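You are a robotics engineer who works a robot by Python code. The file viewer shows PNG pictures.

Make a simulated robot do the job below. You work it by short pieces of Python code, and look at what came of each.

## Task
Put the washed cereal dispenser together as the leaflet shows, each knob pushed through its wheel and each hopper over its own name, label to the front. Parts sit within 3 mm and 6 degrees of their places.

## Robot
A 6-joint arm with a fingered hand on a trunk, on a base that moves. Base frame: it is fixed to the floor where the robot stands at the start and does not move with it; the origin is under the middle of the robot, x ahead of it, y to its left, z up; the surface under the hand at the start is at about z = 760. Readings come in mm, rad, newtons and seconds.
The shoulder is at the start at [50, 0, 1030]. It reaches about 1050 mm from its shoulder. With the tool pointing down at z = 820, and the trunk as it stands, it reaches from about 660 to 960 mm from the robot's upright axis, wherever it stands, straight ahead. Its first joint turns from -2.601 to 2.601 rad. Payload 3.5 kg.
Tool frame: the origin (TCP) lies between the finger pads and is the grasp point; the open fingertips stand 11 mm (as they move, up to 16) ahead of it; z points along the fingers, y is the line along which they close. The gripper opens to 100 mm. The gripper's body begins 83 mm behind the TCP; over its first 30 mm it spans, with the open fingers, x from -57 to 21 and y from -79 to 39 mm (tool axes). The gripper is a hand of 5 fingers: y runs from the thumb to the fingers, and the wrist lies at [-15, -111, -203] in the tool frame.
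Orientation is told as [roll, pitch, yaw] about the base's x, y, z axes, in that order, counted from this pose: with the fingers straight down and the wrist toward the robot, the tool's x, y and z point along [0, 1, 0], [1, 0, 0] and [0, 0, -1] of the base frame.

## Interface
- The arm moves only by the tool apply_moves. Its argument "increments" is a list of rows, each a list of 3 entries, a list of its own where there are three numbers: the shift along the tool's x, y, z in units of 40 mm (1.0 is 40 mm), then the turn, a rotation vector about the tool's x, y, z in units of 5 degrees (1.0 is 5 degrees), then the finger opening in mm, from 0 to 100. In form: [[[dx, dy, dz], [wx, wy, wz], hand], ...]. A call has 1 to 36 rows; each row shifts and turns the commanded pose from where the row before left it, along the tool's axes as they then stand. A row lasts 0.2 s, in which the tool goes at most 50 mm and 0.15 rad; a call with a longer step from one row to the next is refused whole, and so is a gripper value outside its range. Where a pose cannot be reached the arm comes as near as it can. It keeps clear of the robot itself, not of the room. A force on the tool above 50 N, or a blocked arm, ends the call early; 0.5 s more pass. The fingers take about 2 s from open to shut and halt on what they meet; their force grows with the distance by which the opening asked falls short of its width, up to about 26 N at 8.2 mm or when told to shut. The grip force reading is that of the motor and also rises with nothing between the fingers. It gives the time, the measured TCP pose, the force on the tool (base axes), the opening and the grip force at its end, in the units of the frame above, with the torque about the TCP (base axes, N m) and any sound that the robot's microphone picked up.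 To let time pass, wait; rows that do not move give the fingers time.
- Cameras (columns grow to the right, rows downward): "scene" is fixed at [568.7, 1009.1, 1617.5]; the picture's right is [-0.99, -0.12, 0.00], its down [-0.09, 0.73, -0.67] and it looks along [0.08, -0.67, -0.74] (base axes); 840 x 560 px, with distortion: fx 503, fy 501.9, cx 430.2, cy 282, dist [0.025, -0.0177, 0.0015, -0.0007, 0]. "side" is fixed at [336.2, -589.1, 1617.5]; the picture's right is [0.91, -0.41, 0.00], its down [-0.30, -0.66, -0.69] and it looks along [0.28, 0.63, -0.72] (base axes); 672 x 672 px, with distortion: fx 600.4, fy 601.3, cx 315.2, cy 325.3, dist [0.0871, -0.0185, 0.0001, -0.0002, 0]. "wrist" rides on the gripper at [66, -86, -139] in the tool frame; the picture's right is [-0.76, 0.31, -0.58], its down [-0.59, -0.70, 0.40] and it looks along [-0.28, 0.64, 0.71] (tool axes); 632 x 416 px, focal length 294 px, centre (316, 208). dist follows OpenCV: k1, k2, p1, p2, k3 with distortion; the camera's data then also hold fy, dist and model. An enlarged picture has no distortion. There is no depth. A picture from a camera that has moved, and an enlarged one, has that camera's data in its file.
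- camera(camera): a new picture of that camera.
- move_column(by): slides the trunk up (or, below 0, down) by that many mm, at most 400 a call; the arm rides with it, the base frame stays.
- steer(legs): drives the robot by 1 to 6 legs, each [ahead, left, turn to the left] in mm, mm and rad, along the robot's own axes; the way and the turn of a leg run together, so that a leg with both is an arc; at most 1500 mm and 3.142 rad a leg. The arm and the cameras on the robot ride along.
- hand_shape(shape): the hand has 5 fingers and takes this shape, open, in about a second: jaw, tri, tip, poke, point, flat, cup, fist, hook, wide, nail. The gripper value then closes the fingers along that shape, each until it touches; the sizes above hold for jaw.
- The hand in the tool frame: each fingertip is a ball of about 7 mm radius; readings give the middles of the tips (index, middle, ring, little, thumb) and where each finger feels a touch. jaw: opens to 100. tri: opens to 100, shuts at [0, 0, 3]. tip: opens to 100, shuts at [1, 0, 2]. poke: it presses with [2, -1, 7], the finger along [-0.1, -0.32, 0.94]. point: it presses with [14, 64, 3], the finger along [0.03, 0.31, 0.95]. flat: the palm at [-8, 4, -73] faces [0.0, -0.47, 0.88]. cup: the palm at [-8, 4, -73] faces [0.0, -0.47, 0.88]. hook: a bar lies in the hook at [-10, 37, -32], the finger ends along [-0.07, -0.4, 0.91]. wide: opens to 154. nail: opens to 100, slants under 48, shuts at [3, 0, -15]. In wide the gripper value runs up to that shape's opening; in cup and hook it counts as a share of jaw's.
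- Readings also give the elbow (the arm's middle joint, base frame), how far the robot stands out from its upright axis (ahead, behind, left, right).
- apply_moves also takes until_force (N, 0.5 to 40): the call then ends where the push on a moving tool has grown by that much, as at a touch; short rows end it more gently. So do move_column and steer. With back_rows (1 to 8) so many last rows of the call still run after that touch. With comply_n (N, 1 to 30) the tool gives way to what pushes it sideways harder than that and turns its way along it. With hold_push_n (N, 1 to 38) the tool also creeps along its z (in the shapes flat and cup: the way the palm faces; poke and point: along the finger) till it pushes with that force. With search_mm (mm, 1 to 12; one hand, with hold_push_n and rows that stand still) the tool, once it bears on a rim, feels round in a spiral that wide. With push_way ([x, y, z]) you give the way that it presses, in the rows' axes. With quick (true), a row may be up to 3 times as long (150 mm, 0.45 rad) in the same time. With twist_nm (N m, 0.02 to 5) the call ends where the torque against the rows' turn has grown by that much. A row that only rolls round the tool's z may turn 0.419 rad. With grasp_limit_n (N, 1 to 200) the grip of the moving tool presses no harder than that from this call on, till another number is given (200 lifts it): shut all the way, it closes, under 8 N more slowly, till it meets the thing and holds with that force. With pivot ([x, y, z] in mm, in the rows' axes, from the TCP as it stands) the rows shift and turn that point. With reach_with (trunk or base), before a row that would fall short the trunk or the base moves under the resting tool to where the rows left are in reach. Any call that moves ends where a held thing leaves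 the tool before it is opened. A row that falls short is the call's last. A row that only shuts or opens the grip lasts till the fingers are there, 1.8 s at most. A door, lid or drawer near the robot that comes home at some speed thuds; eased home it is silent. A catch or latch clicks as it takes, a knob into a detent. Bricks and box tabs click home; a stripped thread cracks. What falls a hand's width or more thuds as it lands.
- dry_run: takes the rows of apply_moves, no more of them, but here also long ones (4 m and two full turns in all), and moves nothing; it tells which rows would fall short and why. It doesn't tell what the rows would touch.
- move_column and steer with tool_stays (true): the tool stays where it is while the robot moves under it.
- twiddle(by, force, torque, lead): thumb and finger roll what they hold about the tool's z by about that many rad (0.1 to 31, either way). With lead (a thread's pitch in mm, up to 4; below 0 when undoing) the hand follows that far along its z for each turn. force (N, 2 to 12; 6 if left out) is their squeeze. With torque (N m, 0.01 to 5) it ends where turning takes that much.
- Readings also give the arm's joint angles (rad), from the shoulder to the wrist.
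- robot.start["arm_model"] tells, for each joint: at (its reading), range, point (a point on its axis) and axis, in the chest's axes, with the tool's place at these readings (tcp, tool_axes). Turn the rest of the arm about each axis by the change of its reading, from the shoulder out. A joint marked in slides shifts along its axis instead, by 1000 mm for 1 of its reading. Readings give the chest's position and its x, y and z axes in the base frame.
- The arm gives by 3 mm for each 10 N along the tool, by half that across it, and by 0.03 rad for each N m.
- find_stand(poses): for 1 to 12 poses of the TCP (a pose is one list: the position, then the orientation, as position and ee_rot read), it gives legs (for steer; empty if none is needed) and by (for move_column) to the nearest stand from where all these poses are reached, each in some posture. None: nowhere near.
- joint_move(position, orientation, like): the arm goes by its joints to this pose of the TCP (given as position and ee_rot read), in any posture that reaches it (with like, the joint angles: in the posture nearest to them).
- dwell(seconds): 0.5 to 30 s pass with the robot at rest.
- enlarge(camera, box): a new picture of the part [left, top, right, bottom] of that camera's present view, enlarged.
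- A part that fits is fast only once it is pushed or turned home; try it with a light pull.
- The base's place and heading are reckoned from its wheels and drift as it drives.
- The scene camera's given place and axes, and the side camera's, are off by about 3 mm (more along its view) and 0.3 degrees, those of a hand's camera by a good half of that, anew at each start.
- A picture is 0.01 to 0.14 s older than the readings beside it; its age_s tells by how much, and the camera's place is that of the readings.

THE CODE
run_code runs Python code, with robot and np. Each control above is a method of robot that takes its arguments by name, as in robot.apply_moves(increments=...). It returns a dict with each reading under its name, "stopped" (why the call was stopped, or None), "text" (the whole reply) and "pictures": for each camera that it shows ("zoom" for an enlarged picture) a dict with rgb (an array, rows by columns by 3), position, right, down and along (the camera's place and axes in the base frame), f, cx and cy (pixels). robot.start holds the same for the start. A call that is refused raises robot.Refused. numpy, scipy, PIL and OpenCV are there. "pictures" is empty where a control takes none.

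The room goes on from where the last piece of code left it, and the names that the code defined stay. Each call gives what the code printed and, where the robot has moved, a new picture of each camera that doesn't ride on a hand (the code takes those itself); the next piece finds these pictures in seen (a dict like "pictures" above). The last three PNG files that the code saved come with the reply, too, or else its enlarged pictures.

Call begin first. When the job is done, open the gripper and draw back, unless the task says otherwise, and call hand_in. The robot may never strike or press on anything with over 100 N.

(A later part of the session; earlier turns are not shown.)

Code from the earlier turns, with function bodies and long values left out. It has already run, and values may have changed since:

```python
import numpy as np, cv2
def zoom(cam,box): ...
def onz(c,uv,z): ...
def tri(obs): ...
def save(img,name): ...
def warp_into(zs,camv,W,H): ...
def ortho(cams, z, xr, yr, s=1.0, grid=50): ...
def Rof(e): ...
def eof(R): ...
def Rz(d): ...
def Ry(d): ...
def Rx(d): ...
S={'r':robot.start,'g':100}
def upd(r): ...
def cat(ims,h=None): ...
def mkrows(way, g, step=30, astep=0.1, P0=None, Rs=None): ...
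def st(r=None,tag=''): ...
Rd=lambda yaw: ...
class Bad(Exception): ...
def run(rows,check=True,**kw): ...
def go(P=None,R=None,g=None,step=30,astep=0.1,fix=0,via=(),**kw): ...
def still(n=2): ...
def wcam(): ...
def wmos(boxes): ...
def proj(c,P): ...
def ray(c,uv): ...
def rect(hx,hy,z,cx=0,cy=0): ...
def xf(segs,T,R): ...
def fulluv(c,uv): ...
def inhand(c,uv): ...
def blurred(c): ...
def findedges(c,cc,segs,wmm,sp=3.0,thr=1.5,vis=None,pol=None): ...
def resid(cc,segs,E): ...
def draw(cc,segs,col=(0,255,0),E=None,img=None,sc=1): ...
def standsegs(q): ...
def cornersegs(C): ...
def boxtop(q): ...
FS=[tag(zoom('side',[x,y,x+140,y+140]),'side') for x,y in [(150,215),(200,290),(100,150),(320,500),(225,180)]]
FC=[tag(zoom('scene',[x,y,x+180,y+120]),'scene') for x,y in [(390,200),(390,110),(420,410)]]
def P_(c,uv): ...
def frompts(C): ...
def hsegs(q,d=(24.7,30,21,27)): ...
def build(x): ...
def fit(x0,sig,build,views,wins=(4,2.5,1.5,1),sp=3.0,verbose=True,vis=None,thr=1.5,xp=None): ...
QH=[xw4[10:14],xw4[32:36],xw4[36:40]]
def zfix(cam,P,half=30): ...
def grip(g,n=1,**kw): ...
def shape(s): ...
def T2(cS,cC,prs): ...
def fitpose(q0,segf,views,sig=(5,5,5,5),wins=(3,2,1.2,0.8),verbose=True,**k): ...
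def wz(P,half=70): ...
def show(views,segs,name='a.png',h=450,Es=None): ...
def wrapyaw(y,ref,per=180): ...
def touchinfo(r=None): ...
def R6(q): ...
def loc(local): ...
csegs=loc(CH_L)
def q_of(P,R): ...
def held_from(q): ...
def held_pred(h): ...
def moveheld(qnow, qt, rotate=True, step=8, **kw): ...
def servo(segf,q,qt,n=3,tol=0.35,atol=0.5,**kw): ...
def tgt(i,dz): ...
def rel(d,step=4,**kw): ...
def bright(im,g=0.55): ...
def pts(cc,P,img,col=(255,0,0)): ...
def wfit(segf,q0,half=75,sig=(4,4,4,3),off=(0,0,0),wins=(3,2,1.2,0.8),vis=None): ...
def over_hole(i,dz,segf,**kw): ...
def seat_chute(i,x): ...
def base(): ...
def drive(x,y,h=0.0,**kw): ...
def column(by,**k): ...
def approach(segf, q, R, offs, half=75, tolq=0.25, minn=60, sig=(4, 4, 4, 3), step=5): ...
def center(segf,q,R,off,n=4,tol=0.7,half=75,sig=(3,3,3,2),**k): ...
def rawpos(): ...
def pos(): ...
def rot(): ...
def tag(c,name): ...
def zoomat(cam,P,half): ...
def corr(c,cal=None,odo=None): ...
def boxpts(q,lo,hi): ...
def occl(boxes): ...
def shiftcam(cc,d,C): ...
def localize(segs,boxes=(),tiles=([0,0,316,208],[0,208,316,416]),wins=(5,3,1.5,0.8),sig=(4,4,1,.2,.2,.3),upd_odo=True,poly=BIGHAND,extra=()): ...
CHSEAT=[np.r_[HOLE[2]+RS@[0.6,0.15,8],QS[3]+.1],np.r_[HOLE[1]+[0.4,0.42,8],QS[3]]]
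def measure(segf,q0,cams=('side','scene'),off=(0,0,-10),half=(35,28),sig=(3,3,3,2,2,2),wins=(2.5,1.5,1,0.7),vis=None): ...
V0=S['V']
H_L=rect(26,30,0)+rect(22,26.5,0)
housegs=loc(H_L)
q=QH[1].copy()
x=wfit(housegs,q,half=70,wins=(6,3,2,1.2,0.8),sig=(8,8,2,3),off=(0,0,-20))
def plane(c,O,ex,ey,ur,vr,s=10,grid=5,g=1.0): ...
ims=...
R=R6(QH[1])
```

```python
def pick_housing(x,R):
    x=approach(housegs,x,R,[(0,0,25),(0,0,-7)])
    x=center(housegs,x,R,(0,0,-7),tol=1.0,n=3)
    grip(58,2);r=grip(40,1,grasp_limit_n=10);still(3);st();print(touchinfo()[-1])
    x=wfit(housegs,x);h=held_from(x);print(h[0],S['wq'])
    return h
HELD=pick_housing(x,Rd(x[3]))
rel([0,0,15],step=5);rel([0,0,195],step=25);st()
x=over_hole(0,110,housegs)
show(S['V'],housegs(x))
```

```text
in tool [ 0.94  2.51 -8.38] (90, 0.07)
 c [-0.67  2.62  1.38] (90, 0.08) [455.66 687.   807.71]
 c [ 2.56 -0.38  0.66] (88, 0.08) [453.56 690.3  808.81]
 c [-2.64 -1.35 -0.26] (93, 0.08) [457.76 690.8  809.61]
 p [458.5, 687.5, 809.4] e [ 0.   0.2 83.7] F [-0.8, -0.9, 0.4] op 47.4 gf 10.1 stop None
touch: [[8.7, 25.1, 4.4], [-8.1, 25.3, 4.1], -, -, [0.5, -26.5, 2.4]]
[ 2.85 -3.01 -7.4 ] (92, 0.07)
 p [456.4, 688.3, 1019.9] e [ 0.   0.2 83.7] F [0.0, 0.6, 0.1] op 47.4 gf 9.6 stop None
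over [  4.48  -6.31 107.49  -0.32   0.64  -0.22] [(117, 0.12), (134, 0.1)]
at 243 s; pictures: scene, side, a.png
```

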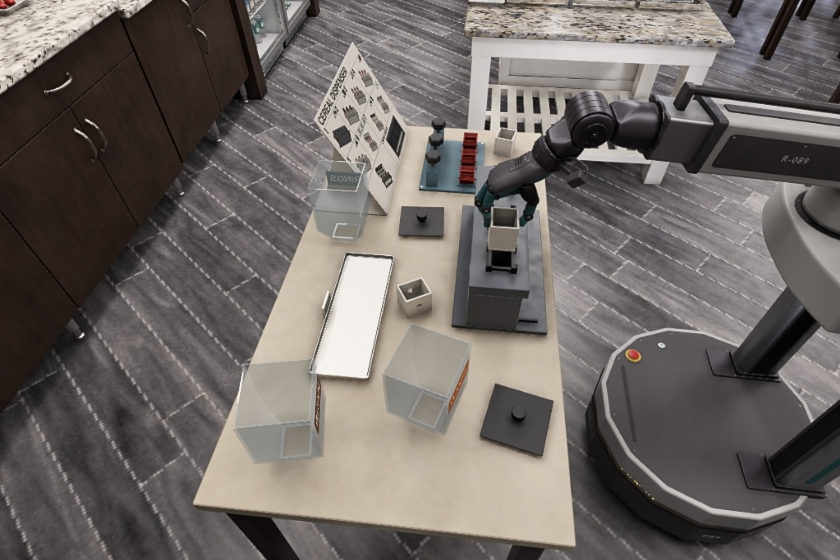

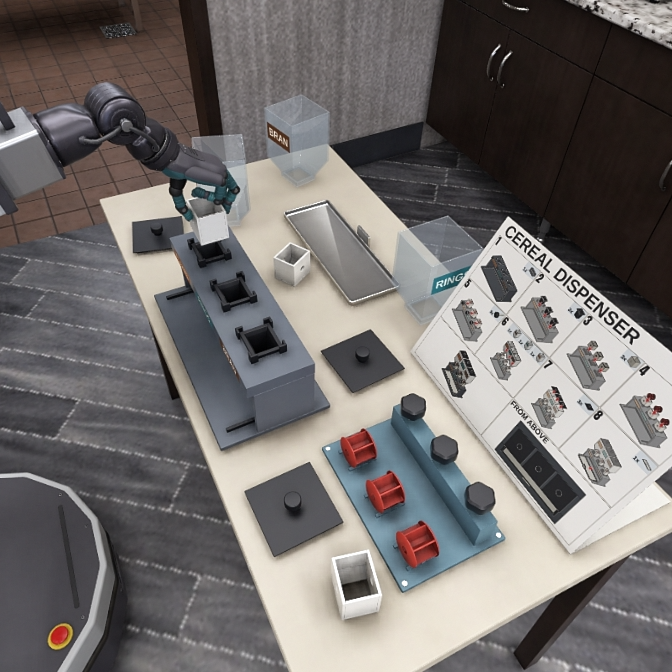

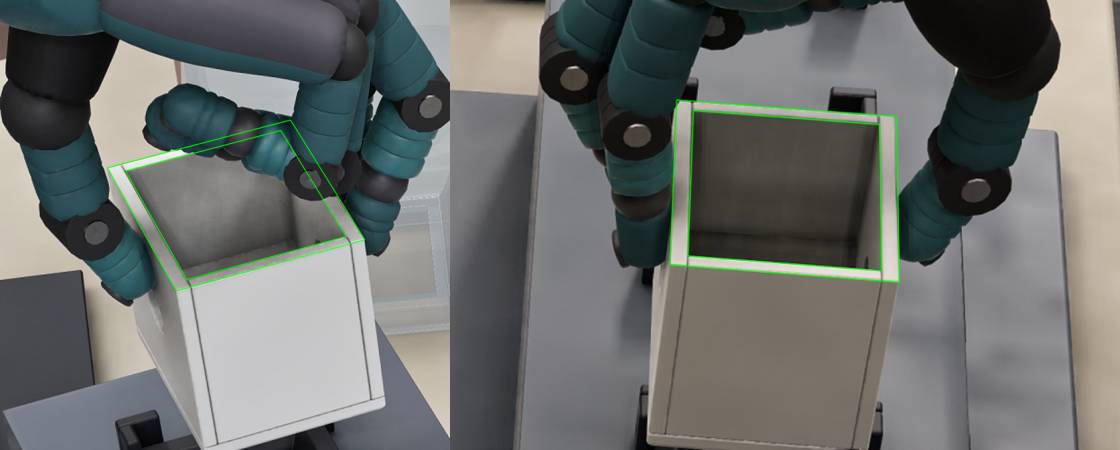

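```python
q=x.copy();q00=None;cum=np.zeros(3)
for ax in range(3):
    for sgn in [1,1,1,-1,-1,-1,-1,1,1]:
        d=np.zeros(3);d[ax]=sgn*1.0;rel(d);cum+=d
        q[:3]+=d;q=measure(housegs,q,wins=(2.0,1.0))
        if q00 is None: q00=q.copy();q00[:3]-=cum;p00=pos()-cum
        print(d,'true-cmd',q[:3]-q00[:3]-cum,q[3:]-q00[3:],'read-cmd',pos()-p00-cum)
x=q;show(S['V'],housegs(x),h=200)
```

```text
[1. 0. 0.] true-cmd [0. 0. 0.] [0. 0. 0.] read-cmd [0. 0. 0.]
[1. 0. 0.] true-cmd [-0.97  0.16 -0.07] [-0.01 -0.03 -0.05] read-cmd [-1.1 -0.   0. ]
[1. 0. 0.] true-cmd [-0.45  0.4   0.63] [ 0.02 -0.05  0.01] read-cmd [-1.6 -0.6  0.3]
[-1.  0.  0.] true-cmd [0.42 0.27 0.28] [-0.   -0.02 -0.1 ] read-cmd [-0.6 -0.6  0.2]
[-1.  0.  0.] true-cmd [1.04 0.17 0.16] [-0.05 -0.02 -0.12] read-cmd [-0.1 -0.7  0.1]
[-1.  0.  0.] true-cmd [ 0.26  0.79 -0.2 ] [-0.11 -0.09 -0.01] read-cmd [ 0.1 -0.8  0.3]
[-1.  0.  0.] true-cmd [0.46 0.27 0.89] [ 0.01 -0.04  0.08] read-cmd [-0.5  0.1  1.1]
[1. 0. 0.] true-cmd [-0.3  -0.35  0.47] [ 0.03  0.02 -0.17] read-cmd [-0.5 -0.4  0. ]
[1. 0. 0.] true-cmd [ 0.42 -0.25  0.21] [ 0.06 -0.02 -0.12] read-cmd [0.7 0.2 0.1]
[0. 1. 0.] true-cmd [0.41 0.3  0.07] [ 0.03 -0.07  0.01] read-cmd [ 1.1 -0.2  0.6]
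[0. 1. 0.] true-cmd [0.14 0.41 0.71] [-0.1  -0.07  0.09] read-cmd [-0.4  0.1  1.8]
[0. 1. 0.] true-cmd [0.44 0.2  0.7 ] [-0.04 -0.02 -0.07] read-cmd [-1.1  0.8  1.2]
[ 0. -1.  0.] true-cmd [0.41 1.48 0.57] [-0.06 -0.08  0.07] read-cmd [-1.1  1.8  1.2]
[ 0. -1.  0.] true-cmd [1.1  0.79 0.34] [ 0.05 -0.02 -0.11] read-cmd [ 1.9  0.2 -0.2]
[ 0. -1.  0.] true-cmd [-0.35  1.24  1.15] [-0.12 -0.05  0.07] read-cmd [-0.8  2.   2.6]
[ 0. -1.  0.] true-cmd [0.08 1.32 1.12] [ 0.01 -0.09  0.02] read-cmd [-0.5 -0.   1.3]
[0. 1. 0.] true-cmd [0.32 0.8  0.23] [ 0.   -0.01 -0.09] read-cmd [-0.8  0.2 -0.1]
[0. 1. 0.] true-cmd [-0.15  0.97 -0.26] [-0.02 -0.03 -0.06] read-cmd [-0.6  1.  -0.2]
[0. 0. 1.] true-cmd [0.35 1.17 0.36] [-0.04 -0.05 -0.03] read-cmd [-1.1 -0.2  1.6]
[0. 0. 1.] true-cmd [0.08 1.03 0.7 ] [ 0.09 -0.06 -0.02] read-cmd [0.3 0.9 2.1]
[0. 0. 1.] true-cmd [0.12 0.91 0.85] [-0.03 -0.04 -0.03] read-cmd [-1.4  0.9  0. ]
[ 0.  0. -1.] true-cmd [0.43 0.8  0.69] [-0.   -0.05 -0.09] read-cmd [-1.1 -0.7  1.3]
[ 0.  0. -1.] true-cmd [0.74 0.81 0.31] [ 0.15 -0.06 -0.05] read-cmd [-0.3 -0.3  0.8]
[ 0.  0. -1.] true-cmd [ 0.84  0.64 -0.11] [ 0.04 -0.03 -0.1 ] read-cmd [ 0.1  0.  -0.2]
[ 0.  0. -1.] true-cmd [0.52 1.44 0.49] [-0.21 -0.14  0.15] read-cmd [0.5 1.  0.8]
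[0. 0. 1.] true-cmd [0.4  1.42 0.07] [-0.11 -0.09 -0.  ] read-cmd [ 0.4  1.4 -0.4]
[0. 0. 1.] true-cmd [0.74 1.34 0.11] [ 0.03 -0.05 -0.03] read-cmd [0.5 0.8 0.2]
at 256 s; pictures: scene, side, a.png
```

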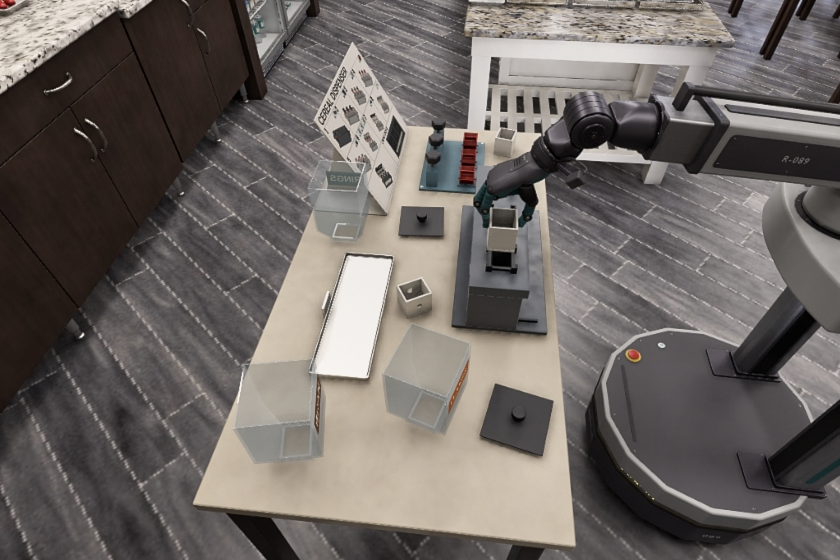

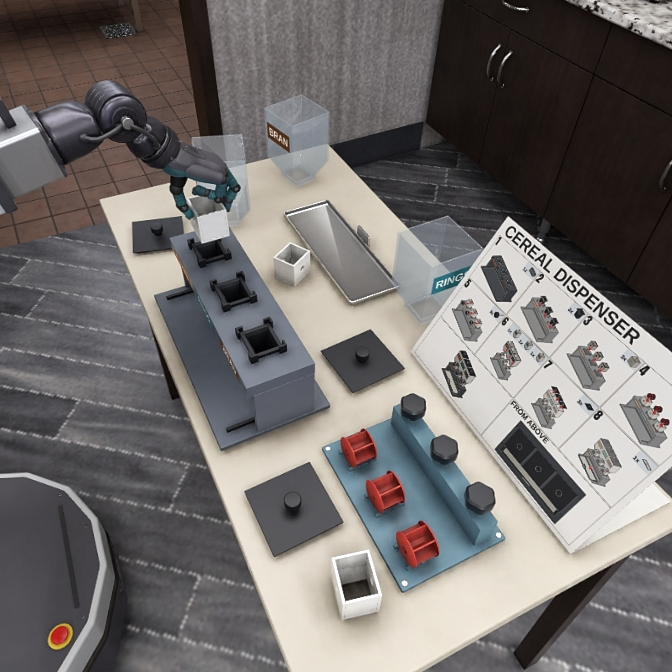

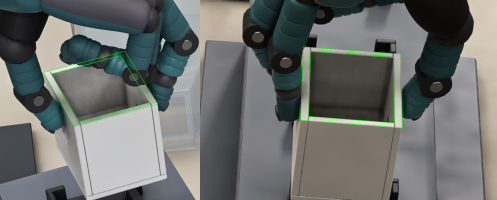

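```python
def servo(segf,q,qt,n=3,tol=0.35,atol=0.5,ztol=1.5,**kw):
    for i in range(n):
        e=q-np.array(qt)
        big=np.abs(e[:3]).max()>1.5
        dorot=np.abs(e[3:]).max()>atol*0.7
        qq=np.array(qt,float) if big else q-0.75*e
        if not dorot: qq[3:]=q[3:]
        moveheld(q,qq,rotate=dorot); still(1)
        q=measure(segf,qq,**kw)
        e=q-np.array(qt); print(' err',e,S['q'],'F',S['r']['wrist_force'])
        if np.abs(e[:2]).max()<tol and abs(e[2])<ztol and np.abs(e[3:]).max()<atol: break
    return q
def seat_housing(i,x):
    x=servo(housegs,x,tgt(i,82),n=5,tol=0.4,atol=0.5)
    p0=pos();rel([0,0,-22],step=2,until_force=4);st()
    q=x.copy();q[2]+=pos()[2]-p0[2]
    x=measure(housegs,q,wins=(3,2,1,0.7));e=x-tgt(i,0);print(e,S['q'])
    if e[2]<68:
        grip(68,3);print(touchinfo()[-1]);rel([0,0,25],step=8);rel([0,0,45],step=20)
        x=measure(housegs,x,sig=(2,2,3,1,1,1));print('final',x-tgt(i,0),S['q'])
    show(S['V'],housegs(x),h=350)
    return x
x=seat_housing(0,x)
```

```text
err [ 0.18  0.27  0.79 -0.22  0.08  0.11] [(121, 0.14), (133, 0.09)] F [0.3, 0.1, 0.4]
 p [520.1, 279.9, 958.3] e [-0.5  0.7  1.9] F [2.0, -0.4, 0.3] op 47.5 gf 9.4 stop stopped in row 11: the force on the tool changed by as much as was asked; the commanded pose now lies on the row's line, as far along as the tool got
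[-0.77 -0.52 66.07 -0.12 -0.22 -0.26] [(120, 0.15), (133, 0.08)]
fingertips: [[9.5, 41.0, 3.6], [-8.0, 41.2, 3.7], [-23.4, -15.6, -40.5], [-33.1, -16.0, -48.9], [-0.6, -41.6, 2.3]]
final [-0.44 -0.54 65.88  0.06 -0.04 -0.03] [(134, 0.07), (134, 0.06)]
at 266 s; pictures: scene, side, a.png
```

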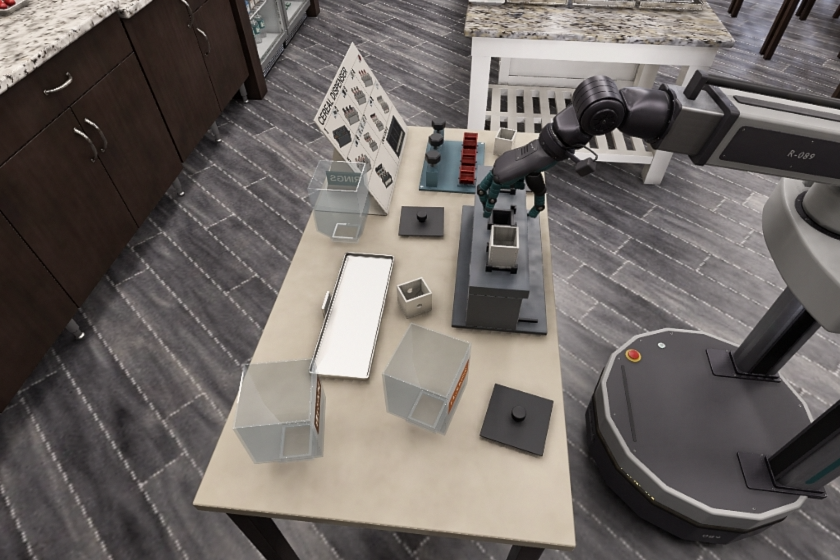

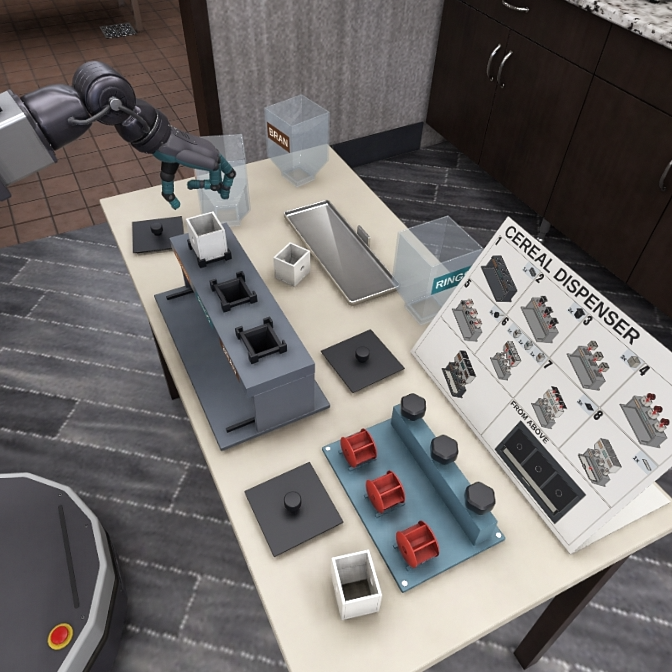

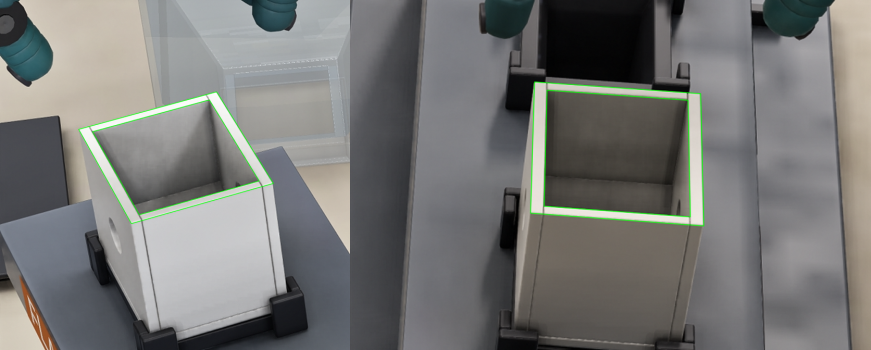

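```python
HSEAT={0:x.copy()}
column(60,tool_stays=True)
q=QH[0].copy()
go([q[0],q[1],1020],Rd(q[3]),g=72);go(q[:3]+[0,0,70],step=20,fix=1)
x=wfit(housegs,q,half=70,wins=(6,3,2,1.2,0.8),sig=(8,8,2,3),off=(0,0,-20));print(x,S['wq'])
show([S['w']],housegs(x),h=350)
HELD=pick_housing(x,Rd(x[3]))
```

```text
trunk [-683.0, 27.0] None
[694.12 311.01 815.88 -57.64] (129, 0.13)
in tool [ 0.5   0.34 -8.23] (89, 0.09)
 c [ 0.63 -0.07  1.14] (90, 0.09) [694.09 313.05 809.11]
 c [-0.12 -0.29 -1.25] (89, 0.12) [694.09 313.05 810.81]
 c [-1.34  0.74  0.99] (90, 0.12) [695.69 311.95 809.11]
 p [696.3, 308.6, 808.7] e [  0.2   0.  -57.6] F [-0.3, -0.2, 0.0] op 46.9 gf 10.4 stop None
touch: [[8.6, 24.3, 4.6], [-9.3, 24.7, 4.2], -, -, [-0.2, -27.5, 2.7]]
[-1.04 -2.26 -7.47] (89, 0.1)
at 282 s; pictures: scene, side, a.png
```

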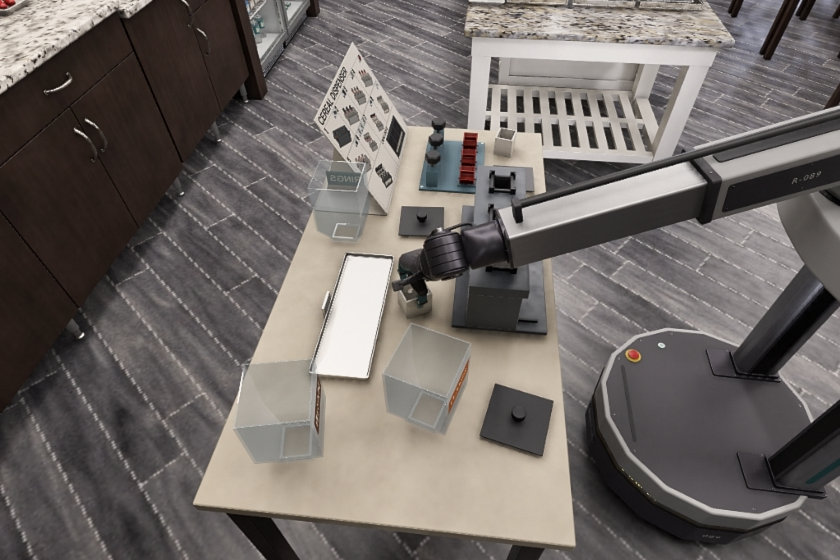

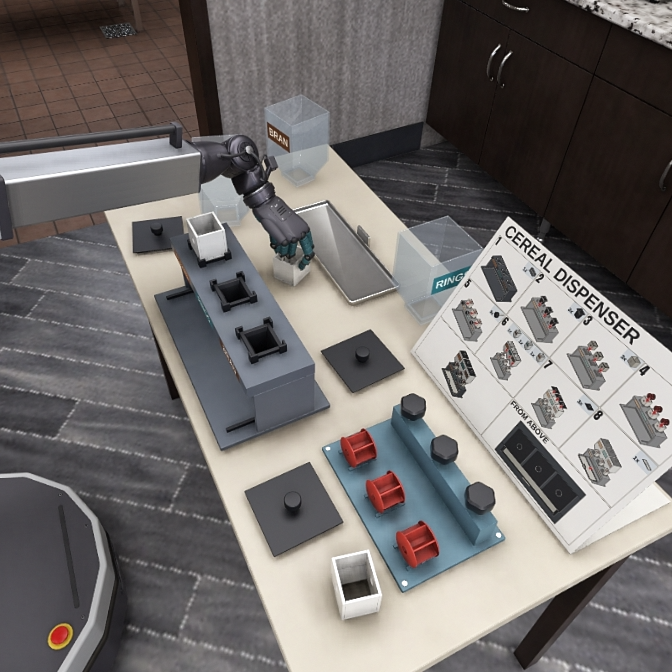

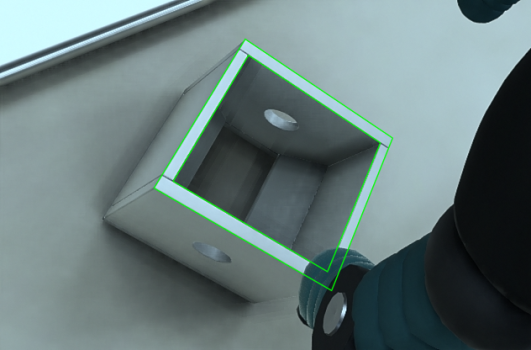

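```python
rel([0,0,15],step=5);rel([0,0,220],step=25);st()
go([600,160,1045],Rd(0))
x=over_hole(1,110,housegs)
if max(q[1] for q in S['q'])<0.25:
    x=seat_housing(1,x);HSEAT[1]=x.copy()
else: show(S['V'],housegs(x))
```

```text
p [695.0, 310.4, 1043.8] e [  0.4  -0.1 -57.6] F [0.2, 0.5, -0.8] op 46.9 gf 9.9 stop None
over [ -0.29  -2.76 110.81   0.26   0.94  -0.58] [(118, 0.18), (134, 0.11)]
 err [-0.57 -1.9   0.11 -0.22 -0.13 -0.14] [(117, 0.14), (136, 0.1)] F [0.3, 0.1, -0.3]
 err [ 0.68 -0.11  0.08 -0.27 -0.15 -0.13] [(119, 0.15), (136, 0.1)] F [1.0, 0.4, -0.3]
 err [ 0.05  0.45 -0.99 -0.26 -0.2  -0.07] [(115, 0.12), (134, 0.1)] F [-0.7, -0.7, 0.1]
 err [ 0.04  0.44 -1.01 -0.27 -0.2  -0.04] [(116, 0.13), (134, 0.1)] F [0.0, 0.6, -0.2]
 err [-0.63  1.01  0.9  -0.28 -0.19 -0.05] [(116, 0.15), (134, 0.11)] F [-0.5, 0.3, -0.9]
 p [524.5, 157.7, 957.4] e [-0.9  0.2  1.7] F [-0.4, 0.5, 0.7] op 47.3 gf 9.8 stop stopped in row 11: the force on the tool changed by as much as was asked; the commanded pose now lies on the row's line, as far along as the tool got
[-0.01  0.26 66.   -0.07 -0.27  0.13] [(120, 0.17), (136, 0.12)]
fingertips: [[8.9, 40.3, 3.0], [-9.0, 41.0, 4.3], [-22.7, -17.4, -40.5], [-33.3, -16.4, -48.7], [0.8, -41.6, 2.9]]
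final [ 0.16  0.28 66.    0.15 -0.06 -0.  ] [(136, 0.07), (136, 0.07)]
at 300 s; pictures: scene, side, a.png
```

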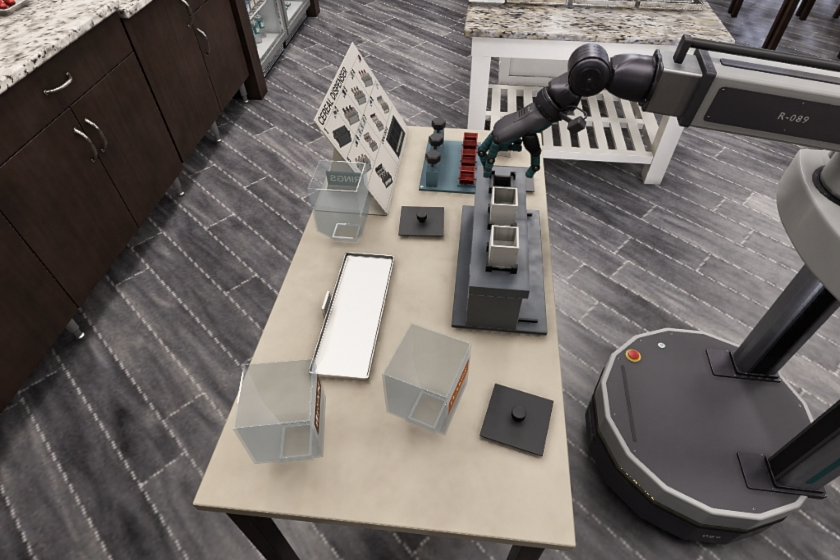

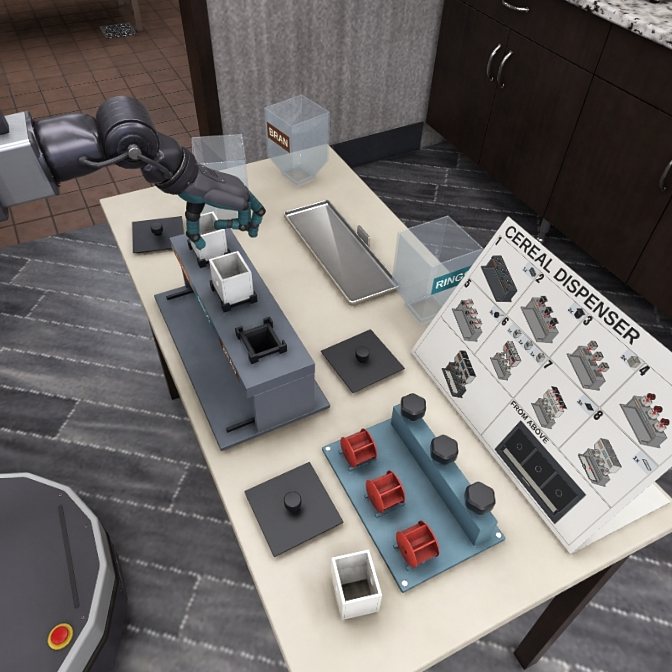

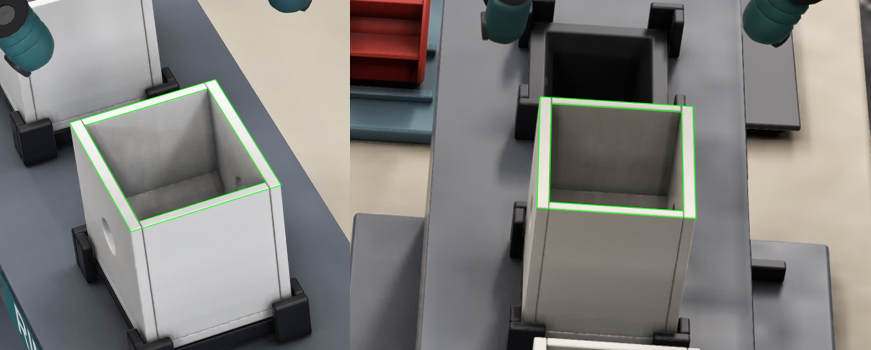

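```python
q=QH[2].copy()
go([520,-150,1020],Rd(q[3]),g=72)
go([560,-290,930],Rd(q[3]));still()
ww=[tag(zoom('wrist',b),'wrist') for b in ([110,120,320,258],[100,200,310,338])]
save(cat([w['rgb'] for w in ww]),'b.png')
go(q[:3]+[0,0,70],step=20,fix=1)
x=wfit(housegs,q,half=70,wins=(6,3,2,1.2,0.8),sig=(8,8,2,3),off=(0,0,-20));print(x,S['wq'])
show([S['w']],housegs(x),h=350)
HELD=pick_housing(x,Rd(x[3]))
```

```text
[ 518.08 -326.26  815.47  -11.79] (129, 0.09)
in tool [ 1.48  0.97 -4.18] (92, 0.08)
 c [ 1.27  1.26 -2.84] (94, 0.08) [ 518.19 -326.16  812.31]
 c [-0.43 -1.7   0.63] (87, 0.06) [ 519.19 -324.76  809.31]
 c [-0.9   0.81 -0.03] (90, 0.07) [ 518.79 -326.96  810.41]
 p [518.9, -330.4, 810.0] e [  0.5   0.2 -11.3] F [-0.3, 0.5, 0.6] op 47.8 gf 9.9 stop None
touch: [[9.5, 26.7, 3.8], [-8.8, 25.7, 3.9], -, -, [0.5, -25.9, 3.3]]
[ 0.82 -0.77 -7.29] (91, 0.07)
at 317 s; pictures: scene, side, b.png, a.png
```

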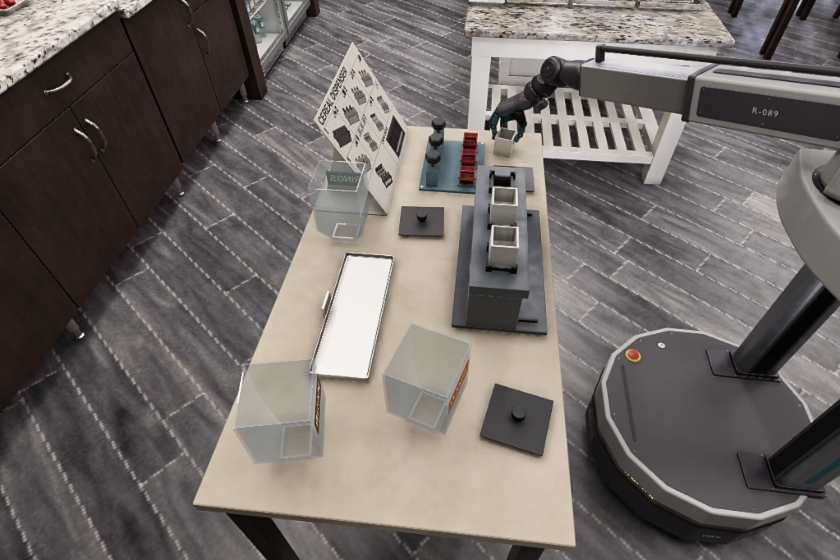

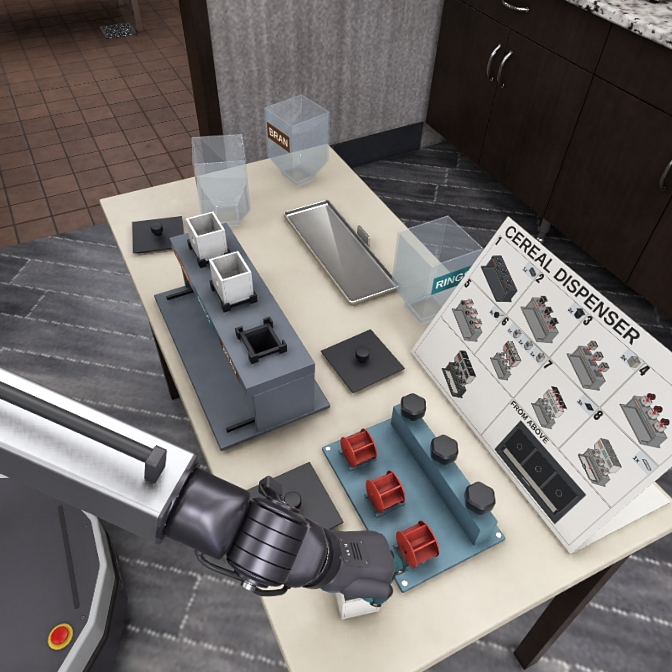

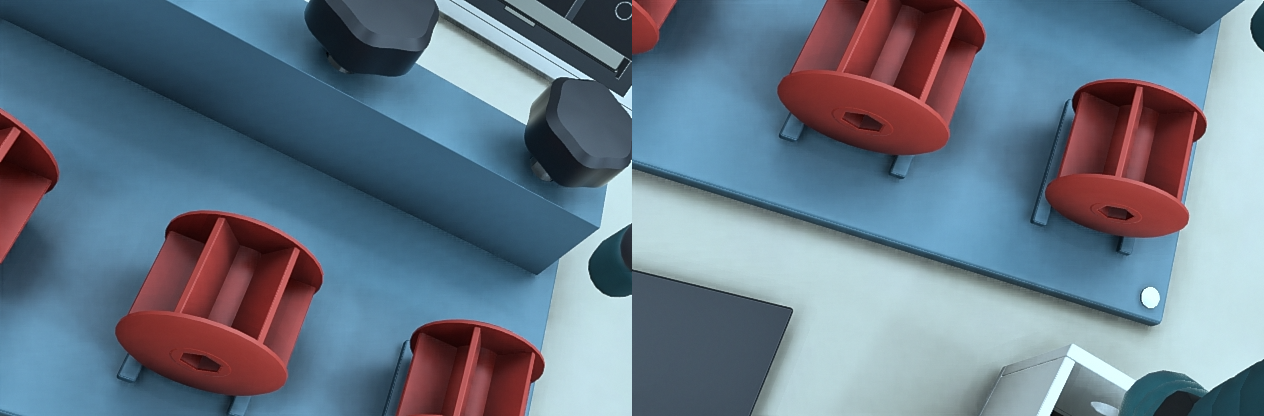

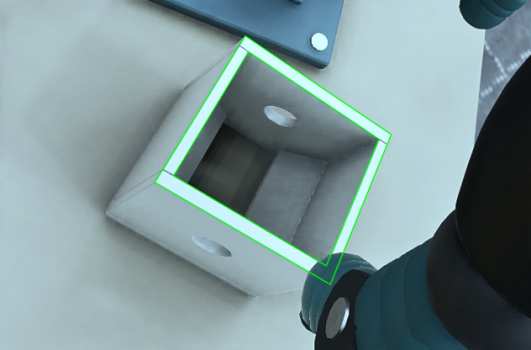

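```python
rel([0,0,15],step=5);rel([0,0,200],step=25);st()
x=over_hole(2,110,housegs)
if max(q[1] for q in S['q'])<0.25:
    x=seat_housing(2,x);HSEAT[2]=x.copy()
else: show(S['V'],housegs(x))
```

```text
p [515.8, -330.9, 1027.2] e [  0.5   0.2 -11.3] F [-0.4, 0.0, -1.0] op 47.8 gf 9.6 stop None
over [  4.21  -0.87 106.13  -0.61   1.71  -0.73] [(107, 0.2), (120, 0.1)]
 err [ 0.94 -0.98  0.62 -0.21 -1.39  0.07] [(96, 0.11), (122, 0.1)] F [0.1, 0.8, -0.9]
 err [ 0.3  -0.6  -0.21  0.3  -0.48  0.03] [(94, 0.11), (123, 0.12)] F [0.0, 0.3, -0.5]
 err [ 0.01  0.25  0.67 -0.17 -0.09  0.11] [(91, 0.13), (119, 0.12)] F [0.7, 1.1, -0.5]
 p [523.3, 33.1, 963.9] e [0.2 1.  2.7] F [1.1, 0.2, 1.1] op 48.4 gf 10.3 stop stopped in row 6: the force on the tool changed by as much as was asked; the commanded pose now lies on the row's line, as far along as the tool got
[ 0.19 -0.27 73.48 -0.01 -0.15  0.68] [(79, 0.21), (121, 0.12)]
at 328 s; pictures: scene, side, a.png
```

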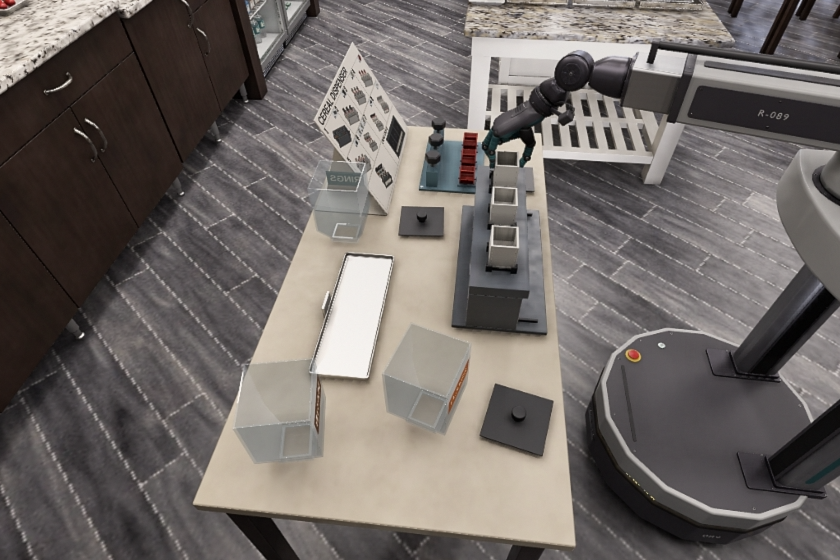

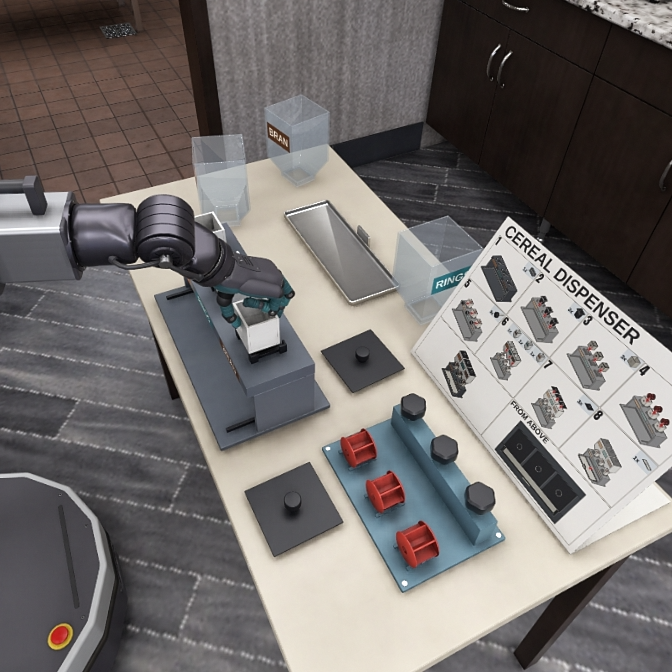

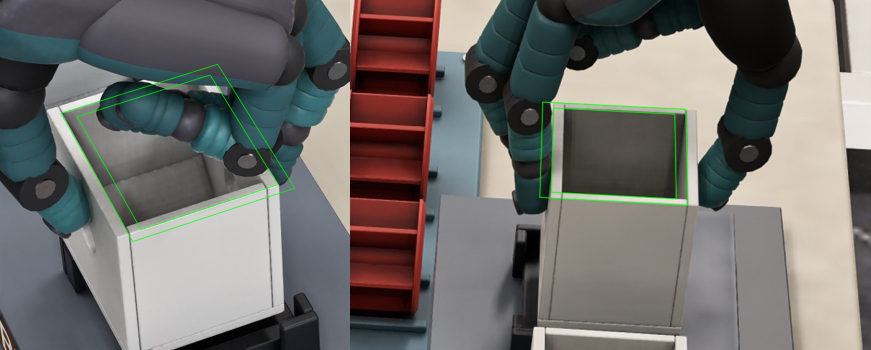

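```python
def score(segf,q,views,cs,w=0.7,vis=None):
    segs=segf(q);tot=0
    for c in views:
        E=findedges(c,cs[id(c)],segs,w,3.0,2.0,vis)
        if len(E): tot+=np.exp(-0.5*(resid(cs[id(c)],segs,E)/0.3)**2).sum()
    return tot
_fitpose0=fitpose
def fitmulti(q0,segf,views,sig,wins=(2,1.2,0.7),starts=None,vis=None):
    cs={id(c):corr(c) for c in views};res=[]
    starts=starts if starts is not None else [(0,0,0),(3.5,0,0),(-3.5,0,0),(0,3.5,0),(0,-3.5,0),(3,3,0),(-3,3,0),(3,-3,0),(-3,-3,0),(0,0,3),(0,0,-3)]
    for s_ in starts:
        q=np.array(q0,float);q[:3]+=s_
        x,Es=fit(q,sig,lambda x:(segf(x),lambda c:cs[id(c)]),views,wins=wins,verbose=False,vis=vis,xp=np.array(q0,float))
        res.append((score(segf,x,views,cs,vis=vis),x,Es))
    res.sort(key=lambda r:-r[0]);S['sc']=[round(r[0]) for r in res]
    return res[0][1],res[0][2]
def remeasure(segf,q0,sig=(4,4,4,1,1,1),**k):
    x,Es=fitmulti(q0,segf,S['V'],sig,**k);S['E']=Es;segs=segf(x)
    S['q']=[(len(E),round(float(np.median(abs(resid(corr(c),segs,E)))),2)) for c,E in zip(S['V'],Es) if len(E)]
    return x
rel([0,0,9]);still(1);x[2]+=9
x=measure(housegs,x);x=remeasure(housegs,x);print(x-tgt(2,0),S['q'],S['sc'])
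show(S['V'],housegs(x),h=350)
```

```text
[-3.48 -0.7  83.08  0.95 -1.12  0.25] [(98, 0.15), (135, 0.11)] [191, 189, 172, 149, 141, 120, 118, 118, 102, 95, 81]
at 330 s; pictures: scene, side, a.png
```

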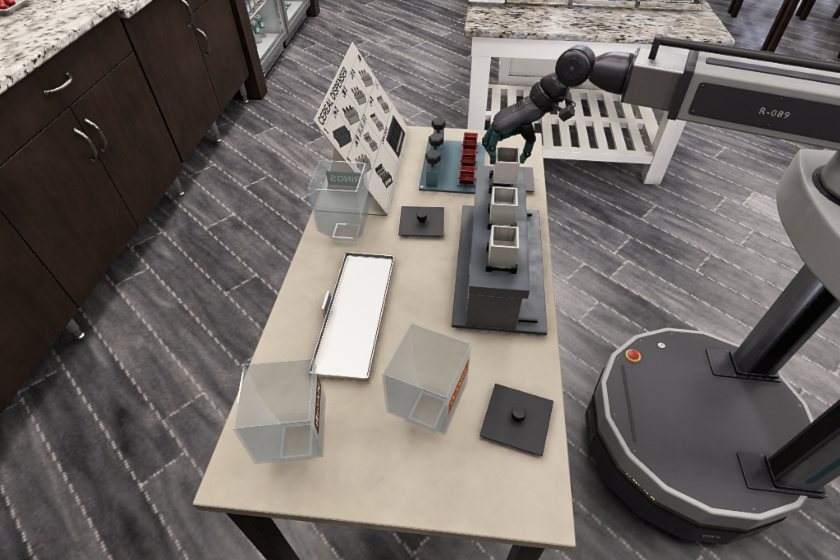

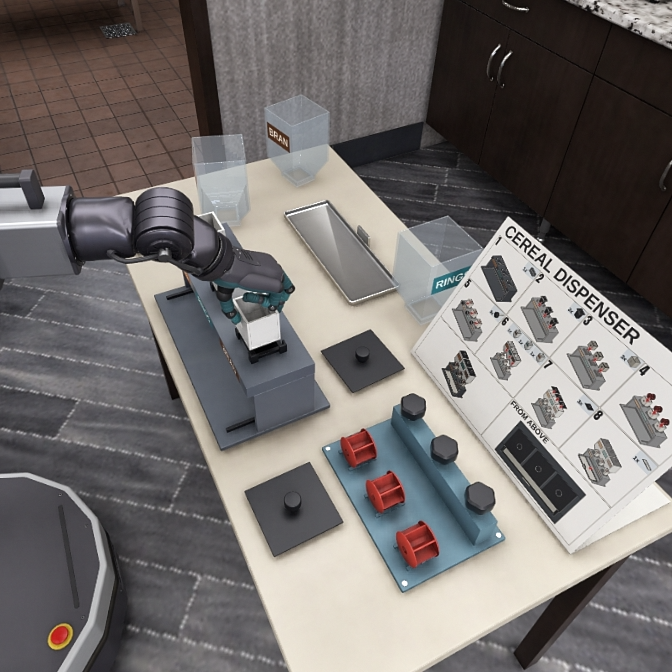

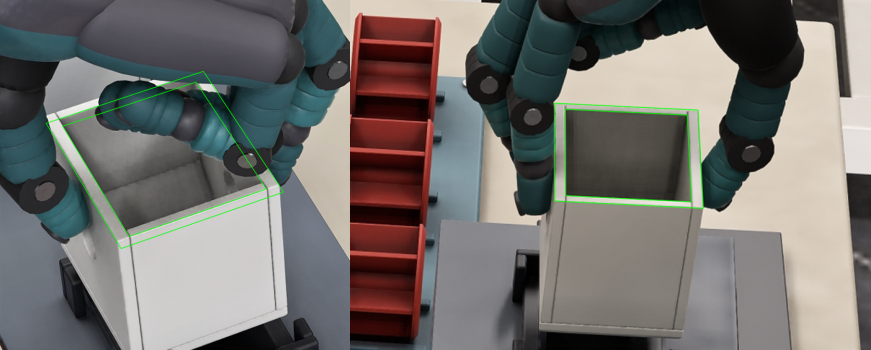

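```python
x=seat_housing(2,x);HSEAT[2]=x.copy()
for i in (0,1):
    HSEAT[i]=measure(housegs,HSEAT[i]);print(i,HSEAT[i]-tgt(i,0),S['q'])
```

```text
err [-0.03  0.16  0.4  -1.18 -0.44  0.17] [(93, 0.13), (134, 0.11)] F [-0.1, 0.3, -1.0]
 err [ 0.66  2.07  0.66 -0.46 -0.01  0.07] [(115, 0.18), (136, 0.13)] F [-0.7, -0.1, 0.0]
 err [-0.23 -0.7   0.41  1.01 -0.12 -0.34] [(108, 0.12), (134, 0.13)] F [0.2, 0.5, -0.8]
 err [-0.45  0.08  0.49  0.05  0.19 -0.3 ] [(113, 0.2), (136, 0.11)] F [0.7, -0.2, -1.1]
 err [ 0.37 -0.83 -1.11  0.02  0.17 -0.31] [(112, 0.23), (136, 0.12)] F [0.7, 0.6, -0.7]
 p [526.9, 30.1, 956.7] e [1.6 0.5 2.5] F [-1.4, 0.9, 1.6] op 48.6 gf 9.9 stop stopped in row 10: the force on the tool changed by as much as was asked; the commanded pose now lies on the row's line, as far along as the tool got
[-0.14 -0.98 66.26 -0.08  0.42  0.05] [(107, 0.16), (134, 0.12)]
fingertips: [[9.2, 40.7, 3.9], [-8.0, 41.0, 3.4], [-23.8, -16.2, -41.4], [-32.9, -16.3, -48.8], [1.0, -41.8, 2.9]]
final [-0.44 -0.57 66.06  0.   -0.03  0.04] [(136, 0.05), (133, 0.07)]
0 [-0.33 -0.88 65.55  0.1  -0.1   0.03] [(54, 0.27), (135, 0.06)]
1 [ 0.22  0.3  65.95  0.21 -0.06  0.02] [(83, 0.1), (136, 0.06)]
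at 341 s; pictures: scene, side, a.png
```

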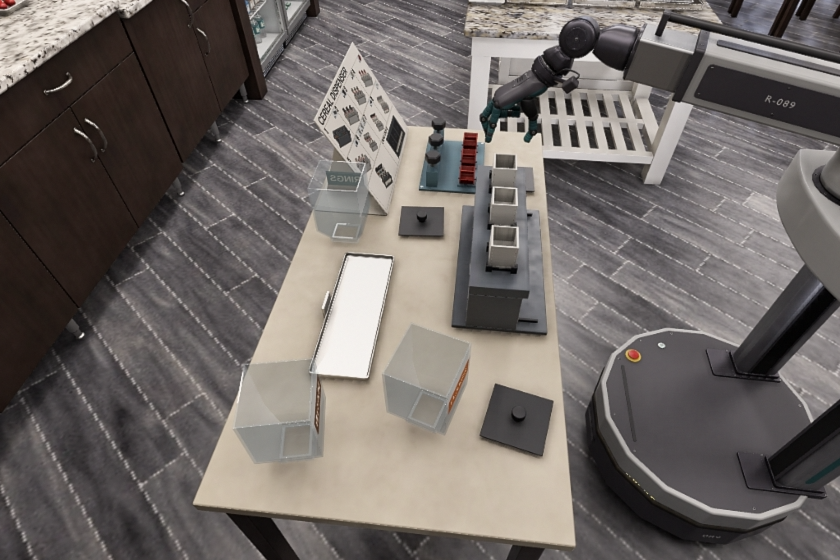

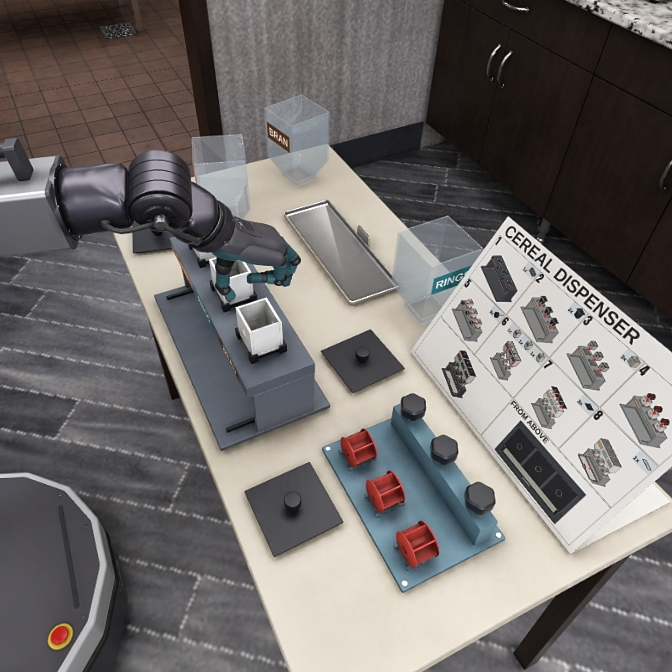

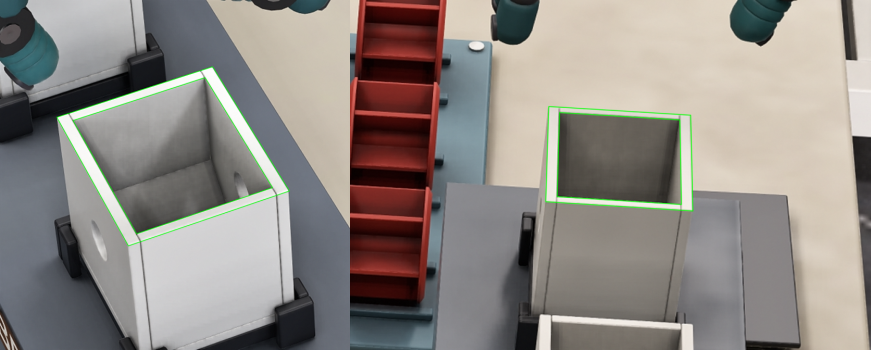

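```python
go([480,100,1040],Rd(0))
s=zfix('side',[610,-220,790],32);c=zfix('scene',[610,-220,790],26)
save(cat([s['rgb'],c['rgb']],672),'a.png');print(c['rgb'].shape)
```

```text
(564, 840, 3)
at 342 s; pictures: scene, side, a.png
```

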